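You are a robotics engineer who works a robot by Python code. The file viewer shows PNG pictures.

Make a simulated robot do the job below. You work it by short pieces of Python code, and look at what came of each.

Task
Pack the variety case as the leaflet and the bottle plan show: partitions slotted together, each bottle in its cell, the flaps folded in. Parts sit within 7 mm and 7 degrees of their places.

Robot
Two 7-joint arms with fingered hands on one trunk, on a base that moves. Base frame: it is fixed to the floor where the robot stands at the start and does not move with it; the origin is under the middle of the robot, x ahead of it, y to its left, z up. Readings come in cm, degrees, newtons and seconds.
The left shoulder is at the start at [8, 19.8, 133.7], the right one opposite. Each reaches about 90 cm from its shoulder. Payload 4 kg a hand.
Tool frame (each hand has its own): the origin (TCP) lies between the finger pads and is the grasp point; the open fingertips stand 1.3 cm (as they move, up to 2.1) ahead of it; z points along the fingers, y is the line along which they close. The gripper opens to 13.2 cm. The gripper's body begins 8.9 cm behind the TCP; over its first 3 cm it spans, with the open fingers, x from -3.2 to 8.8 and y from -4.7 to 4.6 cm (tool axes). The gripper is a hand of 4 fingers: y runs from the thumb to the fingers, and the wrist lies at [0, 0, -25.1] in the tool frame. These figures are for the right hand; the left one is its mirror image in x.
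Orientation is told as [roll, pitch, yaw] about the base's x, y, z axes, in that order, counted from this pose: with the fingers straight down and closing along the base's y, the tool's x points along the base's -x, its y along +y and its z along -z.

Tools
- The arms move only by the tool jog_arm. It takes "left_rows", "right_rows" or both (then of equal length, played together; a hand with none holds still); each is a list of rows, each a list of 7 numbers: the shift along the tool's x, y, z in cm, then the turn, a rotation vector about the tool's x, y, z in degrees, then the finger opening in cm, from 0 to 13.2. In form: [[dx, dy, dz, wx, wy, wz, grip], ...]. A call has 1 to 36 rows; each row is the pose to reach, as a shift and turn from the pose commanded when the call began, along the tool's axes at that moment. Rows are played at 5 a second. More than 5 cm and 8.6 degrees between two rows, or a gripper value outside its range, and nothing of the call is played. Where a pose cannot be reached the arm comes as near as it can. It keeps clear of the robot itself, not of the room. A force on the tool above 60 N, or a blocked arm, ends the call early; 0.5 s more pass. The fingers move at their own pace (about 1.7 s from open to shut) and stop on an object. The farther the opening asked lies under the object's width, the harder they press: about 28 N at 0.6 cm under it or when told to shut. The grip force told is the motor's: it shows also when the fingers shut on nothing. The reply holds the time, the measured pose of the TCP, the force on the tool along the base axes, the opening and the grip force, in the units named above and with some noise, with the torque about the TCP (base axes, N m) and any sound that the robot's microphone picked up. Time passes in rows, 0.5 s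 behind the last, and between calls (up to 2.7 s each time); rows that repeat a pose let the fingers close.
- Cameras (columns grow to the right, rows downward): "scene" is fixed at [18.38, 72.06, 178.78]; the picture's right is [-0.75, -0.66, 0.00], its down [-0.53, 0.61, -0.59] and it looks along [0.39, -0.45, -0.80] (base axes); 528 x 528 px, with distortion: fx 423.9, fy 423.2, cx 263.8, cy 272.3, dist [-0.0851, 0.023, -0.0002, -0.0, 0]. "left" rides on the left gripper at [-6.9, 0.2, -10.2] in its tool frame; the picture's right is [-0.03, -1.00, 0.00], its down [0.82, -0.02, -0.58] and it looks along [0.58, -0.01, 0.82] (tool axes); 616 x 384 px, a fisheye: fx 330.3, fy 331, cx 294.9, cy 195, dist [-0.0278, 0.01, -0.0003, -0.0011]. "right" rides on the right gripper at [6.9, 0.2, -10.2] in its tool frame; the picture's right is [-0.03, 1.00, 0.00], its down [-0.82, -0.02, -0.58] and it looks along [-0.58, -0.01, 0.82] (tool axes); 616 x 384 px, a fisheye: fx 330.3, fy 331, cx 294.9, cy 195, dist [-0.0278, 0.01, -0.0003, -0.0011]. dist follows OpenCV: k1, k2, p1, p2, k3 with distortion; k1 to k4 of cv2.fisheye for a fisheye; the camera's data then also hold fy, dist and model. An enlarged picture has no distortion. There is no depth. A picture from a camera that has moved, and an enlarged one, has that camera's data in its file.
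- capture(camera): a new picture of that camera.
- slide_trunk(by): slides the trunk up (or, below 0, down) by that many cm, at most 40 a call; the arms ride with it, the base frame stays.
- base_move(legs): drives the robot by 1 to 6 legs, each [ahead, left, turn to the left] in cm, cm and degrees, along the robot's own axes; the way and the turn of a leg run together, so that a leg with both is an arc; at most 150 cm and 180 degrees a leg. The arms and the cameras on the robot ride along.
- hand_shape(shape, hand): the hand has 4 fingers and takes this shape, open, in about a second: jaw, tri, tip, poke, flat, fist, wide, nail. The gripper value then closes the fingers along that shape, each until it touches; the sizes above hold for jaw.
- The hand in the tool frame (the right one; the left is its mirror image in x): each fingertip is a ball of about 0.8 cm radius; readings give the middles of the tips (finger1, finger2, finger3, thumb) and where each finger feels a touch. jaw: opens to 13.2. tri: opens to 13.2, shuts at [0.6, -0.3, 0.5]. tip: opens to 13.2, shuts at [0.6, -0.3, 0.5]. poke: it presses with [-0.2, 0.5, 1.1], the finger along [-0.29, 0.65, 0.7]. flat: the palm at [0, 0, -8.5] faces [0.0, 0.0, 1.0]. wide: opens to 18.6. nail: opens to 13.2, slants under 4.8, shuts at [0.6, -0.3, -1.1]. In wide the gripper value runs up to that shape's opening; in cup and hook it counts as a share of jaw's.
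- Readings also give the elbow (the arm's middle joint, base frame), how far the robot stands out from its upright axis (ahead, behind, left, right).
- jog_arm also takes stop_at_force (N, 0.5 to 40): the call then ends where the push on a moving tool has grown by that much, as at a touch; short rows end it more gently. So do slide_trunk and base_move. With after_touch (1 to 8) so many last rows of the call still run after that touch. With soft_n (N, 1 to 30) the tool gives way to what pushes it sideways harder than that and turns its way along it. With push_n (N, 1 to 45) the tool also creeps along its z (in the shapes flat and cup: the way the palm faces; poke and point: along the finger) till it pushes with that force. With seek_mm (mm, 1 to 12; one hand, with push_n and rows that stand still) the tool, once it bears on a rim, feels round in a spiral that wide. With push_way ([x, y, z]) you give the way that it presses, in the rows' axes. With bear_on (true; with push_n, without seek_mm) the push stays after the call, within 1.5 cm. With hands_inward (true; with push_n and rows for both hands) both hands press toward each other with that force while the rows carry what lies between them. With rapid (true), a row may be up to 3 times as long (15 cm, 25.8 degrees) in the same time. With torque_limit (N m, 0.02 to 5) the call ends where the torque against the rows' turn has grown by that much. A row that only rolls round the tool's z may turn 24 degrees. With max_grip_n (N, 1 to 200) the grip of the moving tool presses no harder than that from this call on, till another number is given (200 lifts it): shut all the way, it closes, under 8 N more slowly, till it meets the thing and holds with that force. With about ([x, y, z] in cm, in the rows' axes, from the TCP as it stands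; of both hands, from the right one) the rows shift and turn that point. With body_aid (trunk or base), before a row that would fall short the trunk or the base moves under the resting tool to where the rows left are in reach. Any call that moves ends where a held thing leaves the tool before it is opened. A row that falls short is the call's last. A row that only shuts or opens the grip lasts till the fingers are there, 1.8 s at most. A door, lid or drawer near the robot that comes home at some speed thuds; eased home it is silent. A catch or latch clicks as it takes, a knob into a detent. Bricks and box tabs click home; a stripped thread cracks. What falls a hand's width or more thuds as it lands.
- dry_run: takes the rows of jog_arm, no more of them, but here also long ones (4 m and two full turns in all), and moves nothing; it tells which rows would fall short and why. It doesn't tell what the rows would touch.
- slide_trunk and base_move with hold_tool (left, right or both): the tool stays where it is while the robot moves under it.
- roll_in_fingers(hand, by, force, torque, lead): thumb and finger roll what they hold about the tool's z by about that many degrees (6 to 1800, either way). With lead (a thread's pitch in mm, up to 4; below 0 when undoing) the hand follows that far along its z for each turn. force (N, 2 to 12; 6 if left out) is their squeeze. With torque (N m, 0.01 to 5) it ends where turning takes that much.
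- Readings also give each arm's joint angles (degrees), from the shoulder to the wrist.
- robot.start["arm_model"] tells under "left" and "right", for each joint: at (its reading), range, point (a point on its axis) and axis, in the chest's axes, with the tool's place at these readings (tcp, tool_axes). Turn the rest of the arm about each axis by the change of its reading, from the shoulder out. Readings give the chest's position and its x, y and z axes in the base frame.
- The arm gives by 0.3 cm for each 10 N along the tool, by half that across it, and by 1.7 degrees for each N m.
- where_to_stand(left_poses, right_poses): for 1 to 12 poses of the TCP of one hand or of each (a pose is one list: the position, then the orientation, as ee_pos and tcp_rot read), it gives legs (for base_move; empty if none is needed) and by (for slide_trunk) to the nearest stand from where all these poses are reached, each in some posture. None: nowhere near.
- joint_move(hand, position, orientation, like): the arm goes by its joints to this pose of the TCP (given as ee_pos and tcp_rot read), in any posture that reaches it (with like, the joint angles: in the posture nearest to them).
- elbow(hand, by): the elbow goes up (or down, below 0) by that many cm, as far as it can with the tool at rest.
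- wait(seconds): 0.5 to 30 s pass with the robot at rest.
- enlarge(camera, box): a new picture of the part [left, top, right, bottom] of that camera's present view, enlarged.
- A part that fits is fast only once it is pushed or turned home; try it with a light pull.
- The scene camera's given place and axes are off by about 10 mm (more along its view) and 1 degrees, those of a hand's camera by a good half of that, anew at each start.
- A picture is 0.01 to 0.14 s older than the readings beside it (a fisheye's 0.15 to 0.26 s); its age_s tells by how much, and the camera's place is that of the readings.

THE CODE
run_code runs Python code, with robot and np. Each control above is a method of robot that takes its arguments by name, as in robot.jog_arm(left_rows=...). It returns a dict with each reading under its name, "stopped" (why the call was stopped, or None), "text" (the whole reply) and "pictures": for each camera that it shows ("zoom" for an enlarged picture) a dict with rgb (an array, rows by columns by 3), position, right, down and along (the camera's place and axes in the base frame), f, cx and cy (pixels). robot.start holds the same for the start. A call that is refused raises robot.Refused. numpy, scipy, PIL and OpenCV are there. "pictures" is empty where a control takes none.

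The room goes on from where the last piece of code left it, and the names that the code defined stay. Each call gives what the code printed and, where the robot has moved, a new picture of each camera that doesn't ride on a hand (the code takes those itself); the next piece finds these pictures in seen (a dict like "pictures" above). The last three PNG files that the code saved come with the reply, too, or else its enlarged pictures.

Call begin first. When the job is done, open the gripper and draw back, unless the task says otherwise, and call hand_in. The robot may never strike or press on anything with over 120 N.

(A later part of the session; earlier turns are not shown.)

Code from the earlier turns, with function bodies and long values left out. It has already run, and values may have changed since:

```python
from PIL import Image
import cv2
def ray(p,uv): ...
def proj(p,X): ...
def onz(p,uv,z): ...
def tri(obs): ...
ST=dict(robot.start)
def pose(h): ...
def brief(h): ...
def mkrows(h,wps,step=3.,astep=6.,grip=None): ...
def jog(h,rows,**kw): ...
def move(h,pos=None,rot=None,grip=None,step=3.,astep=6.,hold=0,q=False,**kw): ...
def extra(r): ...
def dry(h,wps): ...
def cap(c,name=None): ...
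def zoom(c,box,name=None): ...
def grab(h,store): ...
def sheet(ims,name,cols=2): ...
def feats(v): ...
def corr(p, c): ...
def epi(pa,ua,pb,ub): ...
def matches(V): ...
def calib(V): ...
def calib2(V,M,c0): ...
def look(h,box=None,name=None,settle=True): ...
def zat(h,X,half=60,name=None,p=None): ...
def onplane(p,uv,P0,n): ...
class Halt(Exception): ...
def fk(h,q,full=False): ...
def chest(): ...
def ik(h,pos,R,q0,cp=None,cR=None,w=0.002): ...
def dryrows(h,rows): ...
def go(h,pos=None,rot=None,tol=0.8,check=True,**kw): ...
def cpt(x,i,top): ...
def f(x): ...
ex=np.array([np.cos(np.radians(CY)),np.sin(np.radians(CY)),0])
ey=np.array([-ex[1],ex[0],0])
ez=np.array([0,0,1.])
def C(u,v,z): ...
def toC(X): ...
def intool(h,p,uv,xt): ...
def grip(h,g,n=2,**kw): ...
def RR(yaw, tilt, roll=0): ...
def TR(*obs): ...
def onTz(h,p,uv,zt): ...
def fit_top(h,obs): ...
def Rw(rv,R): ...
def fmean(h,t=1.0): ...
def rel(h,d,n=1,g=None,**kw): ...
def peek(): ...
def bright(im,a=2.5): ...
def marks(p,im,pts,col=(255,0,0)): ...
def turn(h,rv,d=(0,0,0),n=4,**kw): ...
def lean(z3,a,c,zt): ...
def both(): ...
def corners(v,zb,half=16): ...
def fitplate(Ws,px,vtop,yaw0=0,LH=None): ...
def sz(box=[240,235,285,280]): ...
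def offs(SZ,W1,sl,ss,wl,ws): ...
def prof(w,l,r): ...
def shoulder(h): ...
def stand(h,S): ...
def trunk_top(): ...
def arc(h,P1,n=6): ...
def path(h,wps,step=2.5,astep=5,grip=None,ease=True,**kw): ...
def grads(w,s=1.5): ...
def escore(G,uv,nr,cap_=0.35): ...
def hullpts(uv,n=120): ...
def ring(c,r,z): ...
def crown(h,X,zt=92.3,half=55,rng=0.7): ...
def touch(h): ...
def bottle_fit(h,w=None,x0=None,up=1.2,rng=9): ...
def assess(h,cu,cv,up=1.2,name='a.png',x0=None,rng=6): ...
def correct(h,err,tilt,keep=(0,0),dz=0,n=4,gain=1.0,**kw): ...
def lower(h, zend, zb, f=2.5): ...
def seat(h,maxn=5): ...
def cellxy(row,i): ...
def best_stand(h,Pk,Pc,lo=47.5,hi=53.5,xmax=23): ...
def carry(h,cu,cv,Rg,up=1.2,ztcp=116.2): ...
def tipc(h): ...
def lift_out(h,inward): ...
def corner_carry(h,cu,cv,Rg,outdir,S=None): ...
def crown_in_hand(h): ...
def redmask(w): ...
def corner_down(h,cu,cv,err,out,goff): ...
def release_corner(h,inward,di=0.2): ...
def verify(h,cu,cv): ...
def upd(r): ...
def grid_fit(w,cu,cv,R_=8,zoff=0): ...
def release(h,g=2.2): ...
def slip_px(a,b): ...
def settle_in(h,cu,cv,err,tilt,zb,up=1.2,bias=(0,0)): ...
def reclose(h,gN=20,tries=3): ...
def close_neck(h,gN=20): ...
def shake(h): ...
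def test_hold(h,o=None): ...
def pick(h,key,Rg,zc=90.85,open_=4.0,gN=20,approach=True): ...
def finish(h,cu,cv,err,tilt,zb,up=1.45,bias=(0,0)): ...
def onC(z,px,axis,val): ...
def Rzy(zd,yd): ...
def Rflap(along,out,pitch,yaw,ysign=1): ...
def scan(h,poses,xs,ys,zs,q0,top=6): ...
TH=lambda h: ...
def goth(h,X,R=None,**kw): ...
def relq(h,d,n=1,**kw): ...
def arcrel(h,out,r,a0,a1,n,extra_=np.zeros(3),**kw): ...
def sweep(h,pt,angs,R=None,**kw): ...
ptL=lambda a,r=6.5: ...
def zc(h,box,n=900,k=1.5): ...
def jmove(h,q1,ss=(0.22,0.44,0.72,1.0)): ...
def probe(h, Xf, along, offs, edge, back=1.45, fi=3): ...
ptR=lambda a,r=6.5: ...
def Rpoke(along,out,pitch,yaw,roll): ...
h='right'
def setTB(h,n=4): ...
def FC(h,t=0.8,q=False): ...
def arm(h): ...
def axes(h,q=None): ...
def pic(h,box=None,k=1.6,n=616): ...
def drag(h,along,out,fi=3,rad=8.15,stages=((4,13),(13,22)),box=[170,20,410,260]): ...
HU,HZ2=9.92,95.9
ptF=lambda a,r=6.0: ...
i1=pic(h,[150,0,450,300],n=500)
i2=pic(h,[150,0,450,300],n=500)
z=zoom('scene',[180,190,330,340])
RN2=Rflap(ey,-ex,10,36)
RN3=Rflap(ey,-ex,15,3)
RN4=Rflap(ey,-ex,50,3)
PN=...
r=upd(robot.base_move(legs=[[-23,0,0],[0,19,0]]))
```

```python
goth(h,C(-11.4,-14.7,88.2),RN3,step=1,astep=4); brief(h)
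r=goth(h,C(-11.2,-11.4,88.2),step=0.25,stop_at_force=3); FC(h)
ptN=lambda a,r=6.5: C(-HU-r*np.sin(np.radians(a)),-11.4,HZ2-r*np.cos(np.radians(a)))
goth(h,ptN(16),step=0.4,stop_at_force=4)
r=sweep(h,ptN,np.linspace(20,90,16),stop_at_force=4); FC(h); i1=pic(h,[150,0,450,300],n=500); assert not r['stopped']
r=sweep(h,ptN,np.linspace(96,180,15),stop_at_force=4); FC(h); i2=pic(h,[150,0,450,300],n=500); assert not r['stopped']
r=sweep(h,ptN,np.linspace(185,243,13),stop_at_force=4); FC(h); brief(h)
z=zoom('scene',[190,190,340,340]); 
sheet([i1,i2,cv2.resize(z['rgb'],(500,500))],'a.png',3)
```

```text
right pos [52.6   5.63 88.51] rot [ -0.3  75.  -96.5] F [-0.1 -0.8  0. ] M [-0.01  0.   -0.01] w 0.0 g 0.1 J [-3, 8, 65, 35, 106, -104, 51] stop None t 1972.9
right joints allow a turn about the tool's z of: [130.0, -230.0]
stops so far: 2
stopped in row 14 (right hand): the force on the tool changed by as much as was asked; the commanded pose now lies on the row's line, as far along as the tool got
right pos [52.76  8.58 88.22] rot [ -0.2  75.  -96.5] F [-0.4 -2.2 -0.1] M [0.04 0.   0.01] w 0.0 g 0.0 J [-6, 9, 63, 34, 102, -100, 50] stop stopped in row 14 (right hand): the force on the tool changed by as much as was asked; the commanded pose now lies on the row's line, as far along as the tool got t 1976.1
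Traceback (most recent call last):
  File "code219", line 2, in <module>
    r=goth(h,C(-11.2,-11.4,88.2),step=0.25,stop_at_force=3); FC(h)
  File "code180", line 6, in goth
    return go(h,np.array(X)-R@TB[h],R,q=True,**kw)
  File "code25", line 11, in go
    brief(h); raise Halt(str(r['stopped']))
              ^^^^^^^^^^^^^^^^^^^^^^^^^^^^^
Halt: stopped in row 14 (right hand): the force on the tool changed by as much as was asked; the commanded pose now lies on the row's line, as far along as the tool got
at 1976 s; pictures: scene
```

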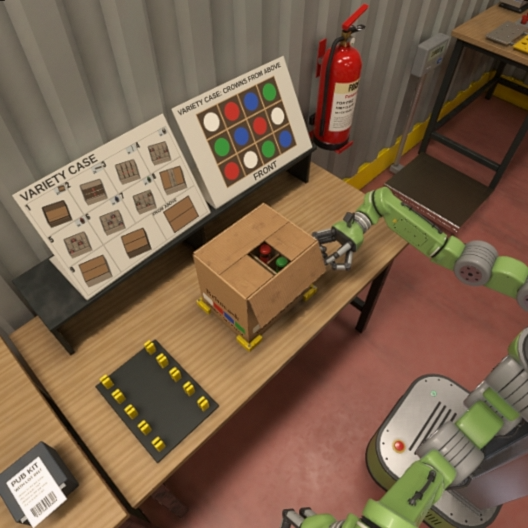

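```python
FC(h,1); Image.fromarray(pic(h,[150,0,450,300],n=700)).save('a.png')
```

```text
F [ 0.2 -1.6  0.6] tip [-11.38 -12.01  88.13] f4 [-13.04 -12.33  89.19] tool [ 0.92 -1.74 -0.21]
at 1977 s; pictures: scene, a.png
```

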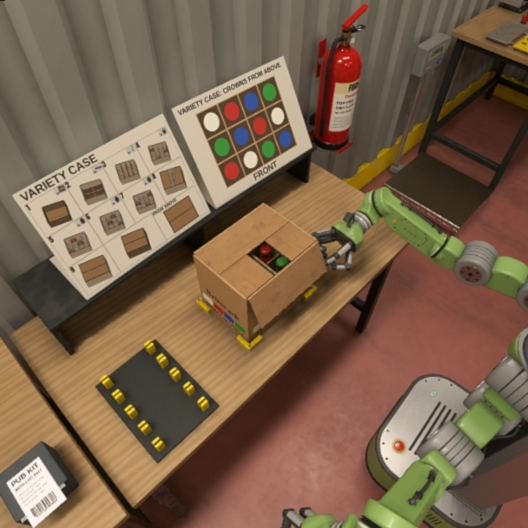

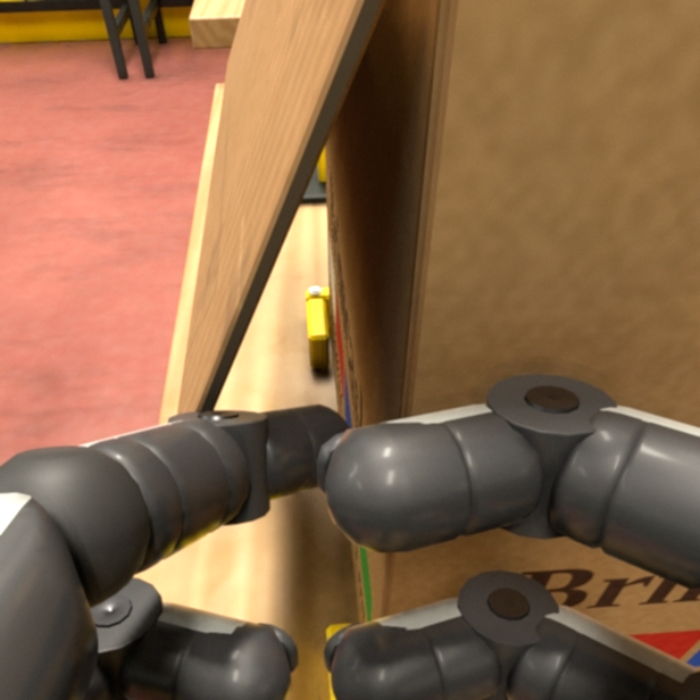

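```python
relq(h,-ex*2.0+ez*0.9,10,stop_at_force=5); FC(h)
relq(h,-ey*0.4+ex*0.4,3); goth(h,C(-11.4,-12.2,88.6),step=0.5)
r=goth(h,C(-11.3,-11.35,88.6),step=0.2,stop_at_force=3); FC(h)
ptN=lambda a,r=6.5: C(-HU-r*np.sin(np.radians(a)),-11.4,HZ2-r*np.cos(np.radians(a)))
r=sweep(h,ptN,np.linspace(16,90,17),stop_at_force=4); FC(h); i1=pic(h,[150,0,450,300],n=500); assert not r['stopped']
r=sweep(h,ptN,np.linspace(96,180,15),stop_at_force=4); FC(h); i2=pic(h,[150,0,450,300],n=500); assert not r['stopped']
r=sweep(h,ptN,np.linspace(185,243,13),stop_at_force=4); FC(h); brief(h)
z=zoom('scene',[190,190,340,340]); 
sheet([i1,i2,cv2.resize(z['rgb'],(500,500))],'a.png',3)
```

```text
F [-1.4 -1.8  0.2] tip [-13.37 -11.77  88.88] f4 [-15.03 -12.3   90.05] tool [ 1.03 -1.73 -0.27]
F [-1.   0.1 -0.1] tip [-11.28 -11.25  88.48] 
F [0.5 0.4 0.1] tip [-16.31 -11.61  95.75] 
F [-0.4  0.2  0.8] tip [ -9.91 -11.11 102.47] 
F [0.8 0.1 0.3] tip [ -4.03 -11.44  98.73] 
right pos [60.04  8.45 98.81] rot [ -0.2  74.8 -96.7] F [0.8 0.1 0.3] M [ 0.02  0.   -0.02] w 0.0 g 0.0 J [-5, 39, 51, 21, 104, -102, 55] stop None t 1999.2
at 1999 s; pictures: scene, a.png
```

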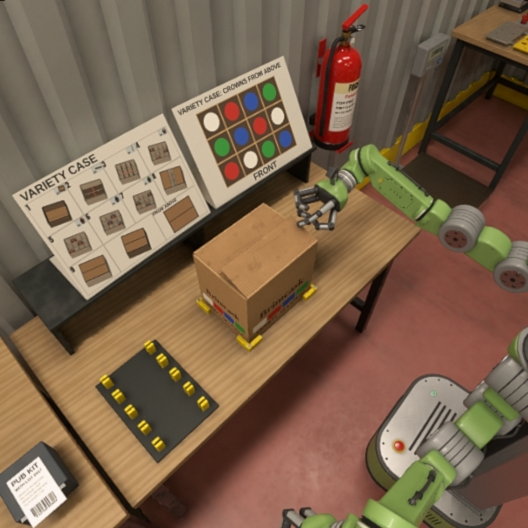

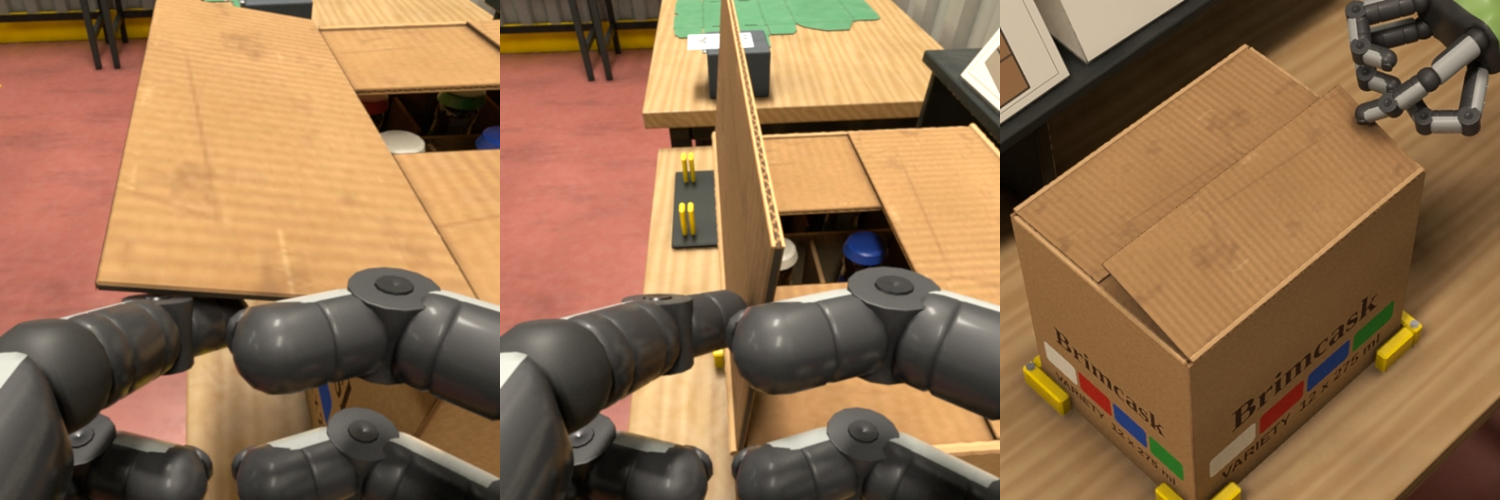

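```python
RN4=Rflap(ey,-ex,45,12)
goth(h,C(-3.8,-11.2,101),step=1); goth(h,C(-2.5,-8.5,101),RN4,step=1,astep=5); brief(h)
r=relq(h,-ez*3.4,12,stop_at_force=2); print(r['stopped']); FC(h)
if not r['stopped']: r=relq(h,-ez*1.1,20,stop_at_force=2); print(r['stopped']); FC(h,1)
relq(h,ez*4,5); FC(h,1)
path(h,[(C(-2,-24,101),Rflap(ey,-ex,15,0))],step=3)
p=look(h); z=zoom('scene',[180,190,330,340])
sheet([cv2.resize(bright(p['rgb'],1.2),(1027,640)),np.pad(cv2.resize(z['rgb'],(640,640)),((0,0),(0,387),(0,0)))],'a.png',1)
```

```text
right pos [ 61.72  11.46 101.49] rot [   0.1   44.8 -105.3] F [ 0.4 -1.2  0.6] M [-0.02 -0.03  0.01] w 0.0 g 0.0 J [-15, 62, 45, 10, 73, -110, 76] stop None t 2001.9
None
F [-0.2  0.7  0. ] tip [-2.48 -8.45 97.66] 
stopped in row 17 (right hand): the force on the tool changed by as much as was asked; the commanded pose now lies on the row's line, as far along as the tool got
F [ 0.   1.2 -0.3] tip [-2.37 -8.53 97.06] 
F [-0.3  0.1  0.6] tip [ -2.43  -8.63 100.99]
at 2015 s; pictures: scene, a.png
```

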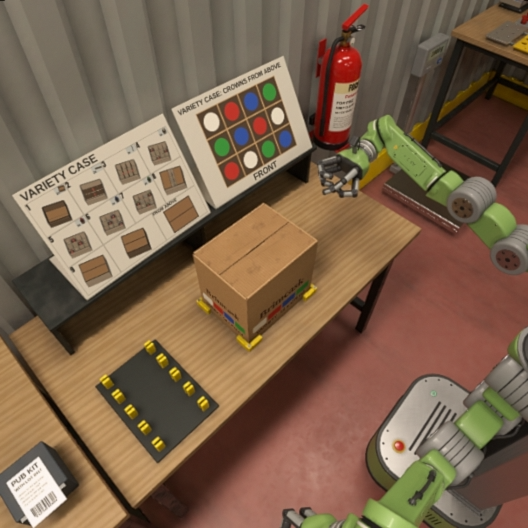

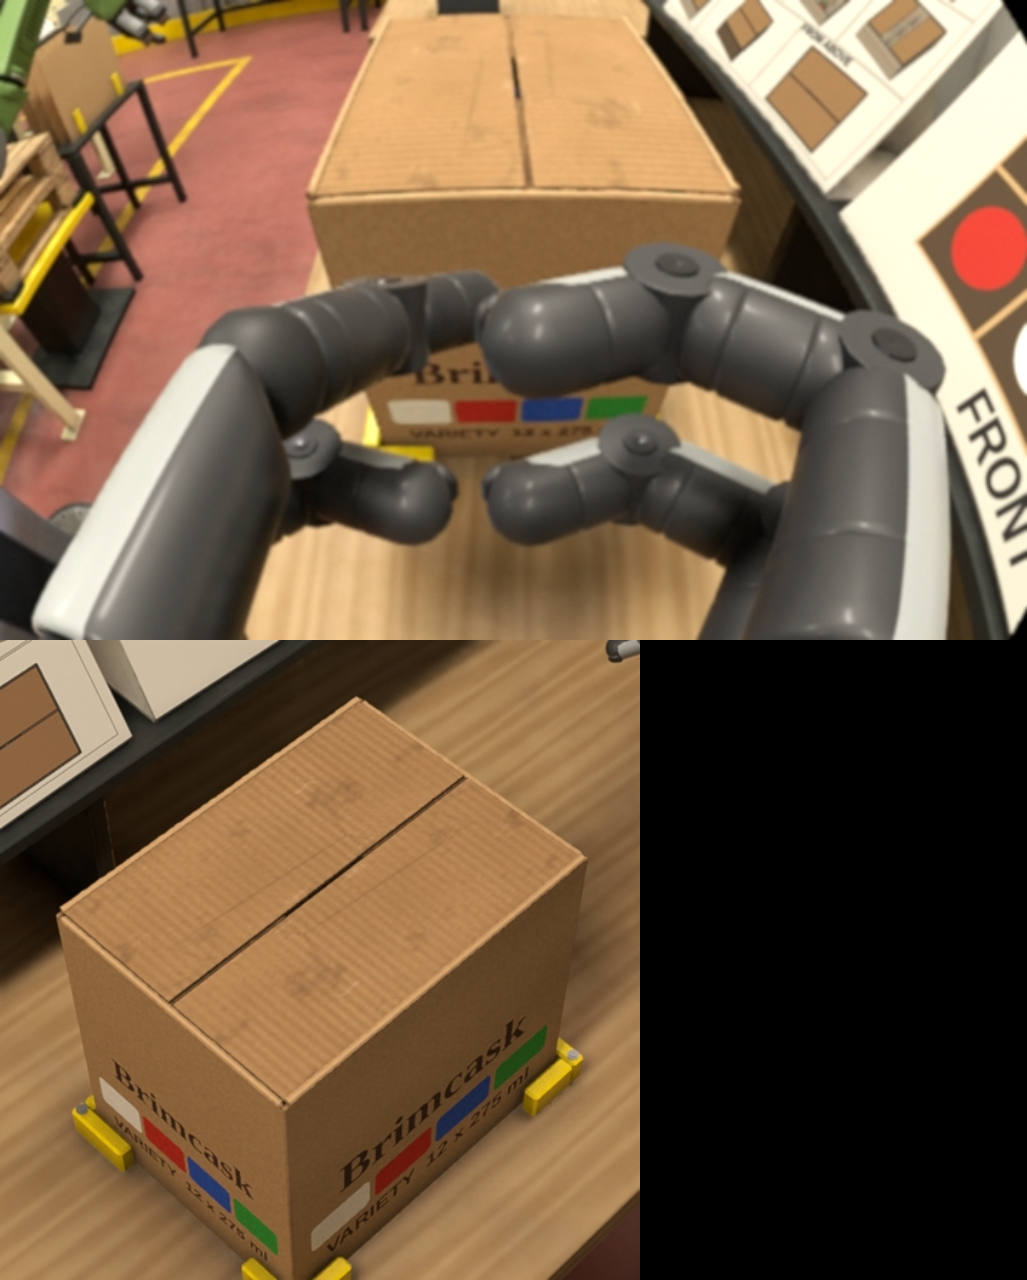

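```python
goth(h,C(-1,-24,94),Rflap(ey,-ex,0,0),step=2); upd(robot.wait(seconds=10))
z=zc(h,[160,0,460,300],1200,k=1.2); Image.fromarray(z['im'][:700]).save('a.png'); print(toC(z['position']))
for u_ in (-9,0,9): print(u_,(proj(z,C(u_,-12.45,96.0))/z['s']).round(0),(proj(z,C(u_,-12.45,96.7))/z['s']).round(0))
```

```text
[ -0.41 -33.81 100.36]
-9 [ 76. 372.] [ 66. 332.]
0 [543. 363.] [543. 323.]
9 [1012.  354.] [1021.  314.]
at 2027 s; pictures: scene, a.png
```

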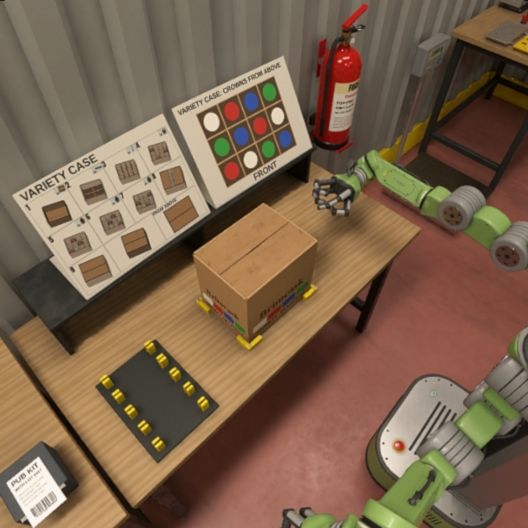

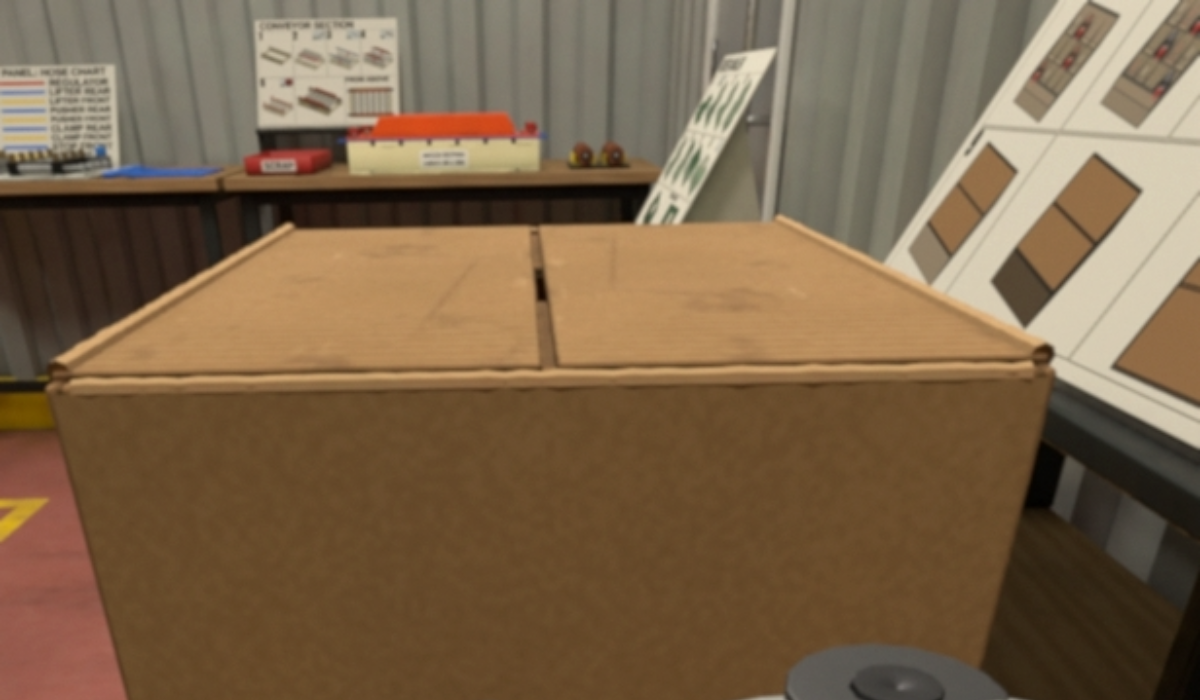

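```python
path(h,[(C(-8,-27,101),Rflap(ey,-ex,25,10)),(np.r_[44,-12,102.],Rflap(ey,-ex,40,25))],step=3,astep=5); brief(h)
for hh in ('right','left'):
    upd(robot.hand_shape(shape='jaw',hand=hh)); jog(hh,[[0,0,0,0,0,0,10]]*3); brief(hh)
upd(robot.wait(seconds=3))
z=zoom('scene',[20,40,430,450]); Image.fromarray(cv2.resize(z['rgb'],(900,900))).save('a.png')
```

```text
right pos [ 44.24 -12.02 101.85] rot [   0.1   50.  -118.6] F [ 0.2 -0.7  0.2] M [0.02 0.01 0.01] w 0.0 g 0.0 J [13, -5, 96, 54, 117, -152, 116] stop None t 2029.7
right pos [ 44.24 -11.98 101.85] rot [  -0.1   50.  -118.6] F [1.  0.1 0.2] M [-0.01 -0.02 -0.01] w 9.84 g 0.0 J [13, -5, 96, 54, 117, -152, 116] stop None t 2032.5
left pos [16.65 65.98 89.86] rot [   0.5   30.1 -131.4] F [ 0.   0.2 -0.1] M [ 0.01 -0.01  0.  ] w 9.76 g 0.0 J [78, -9, 92, 50, 67, -137, -60] stop None t 2035.8
at 2039 s; pictures: scene, a.png
```

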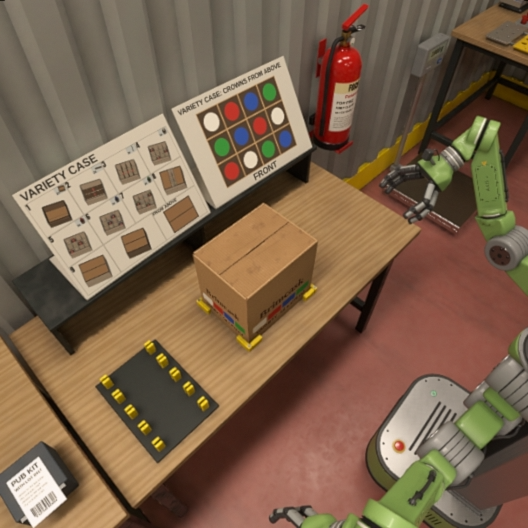

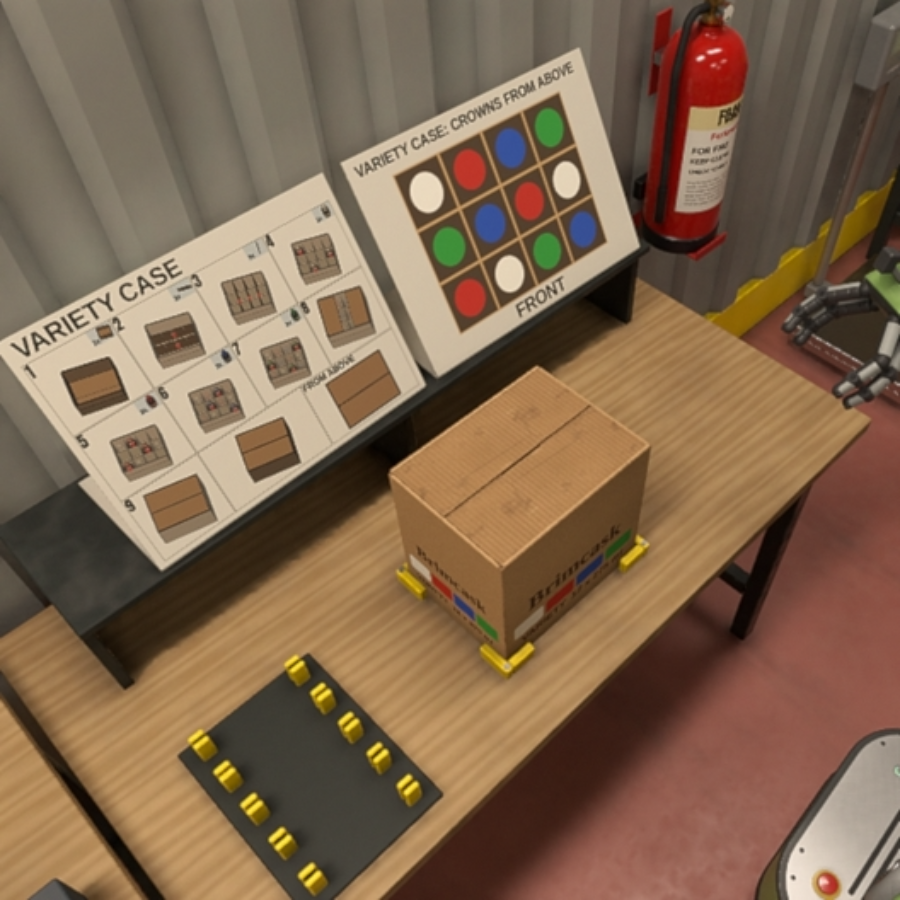

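Request:
hand_in()

```text
Handed in.
```

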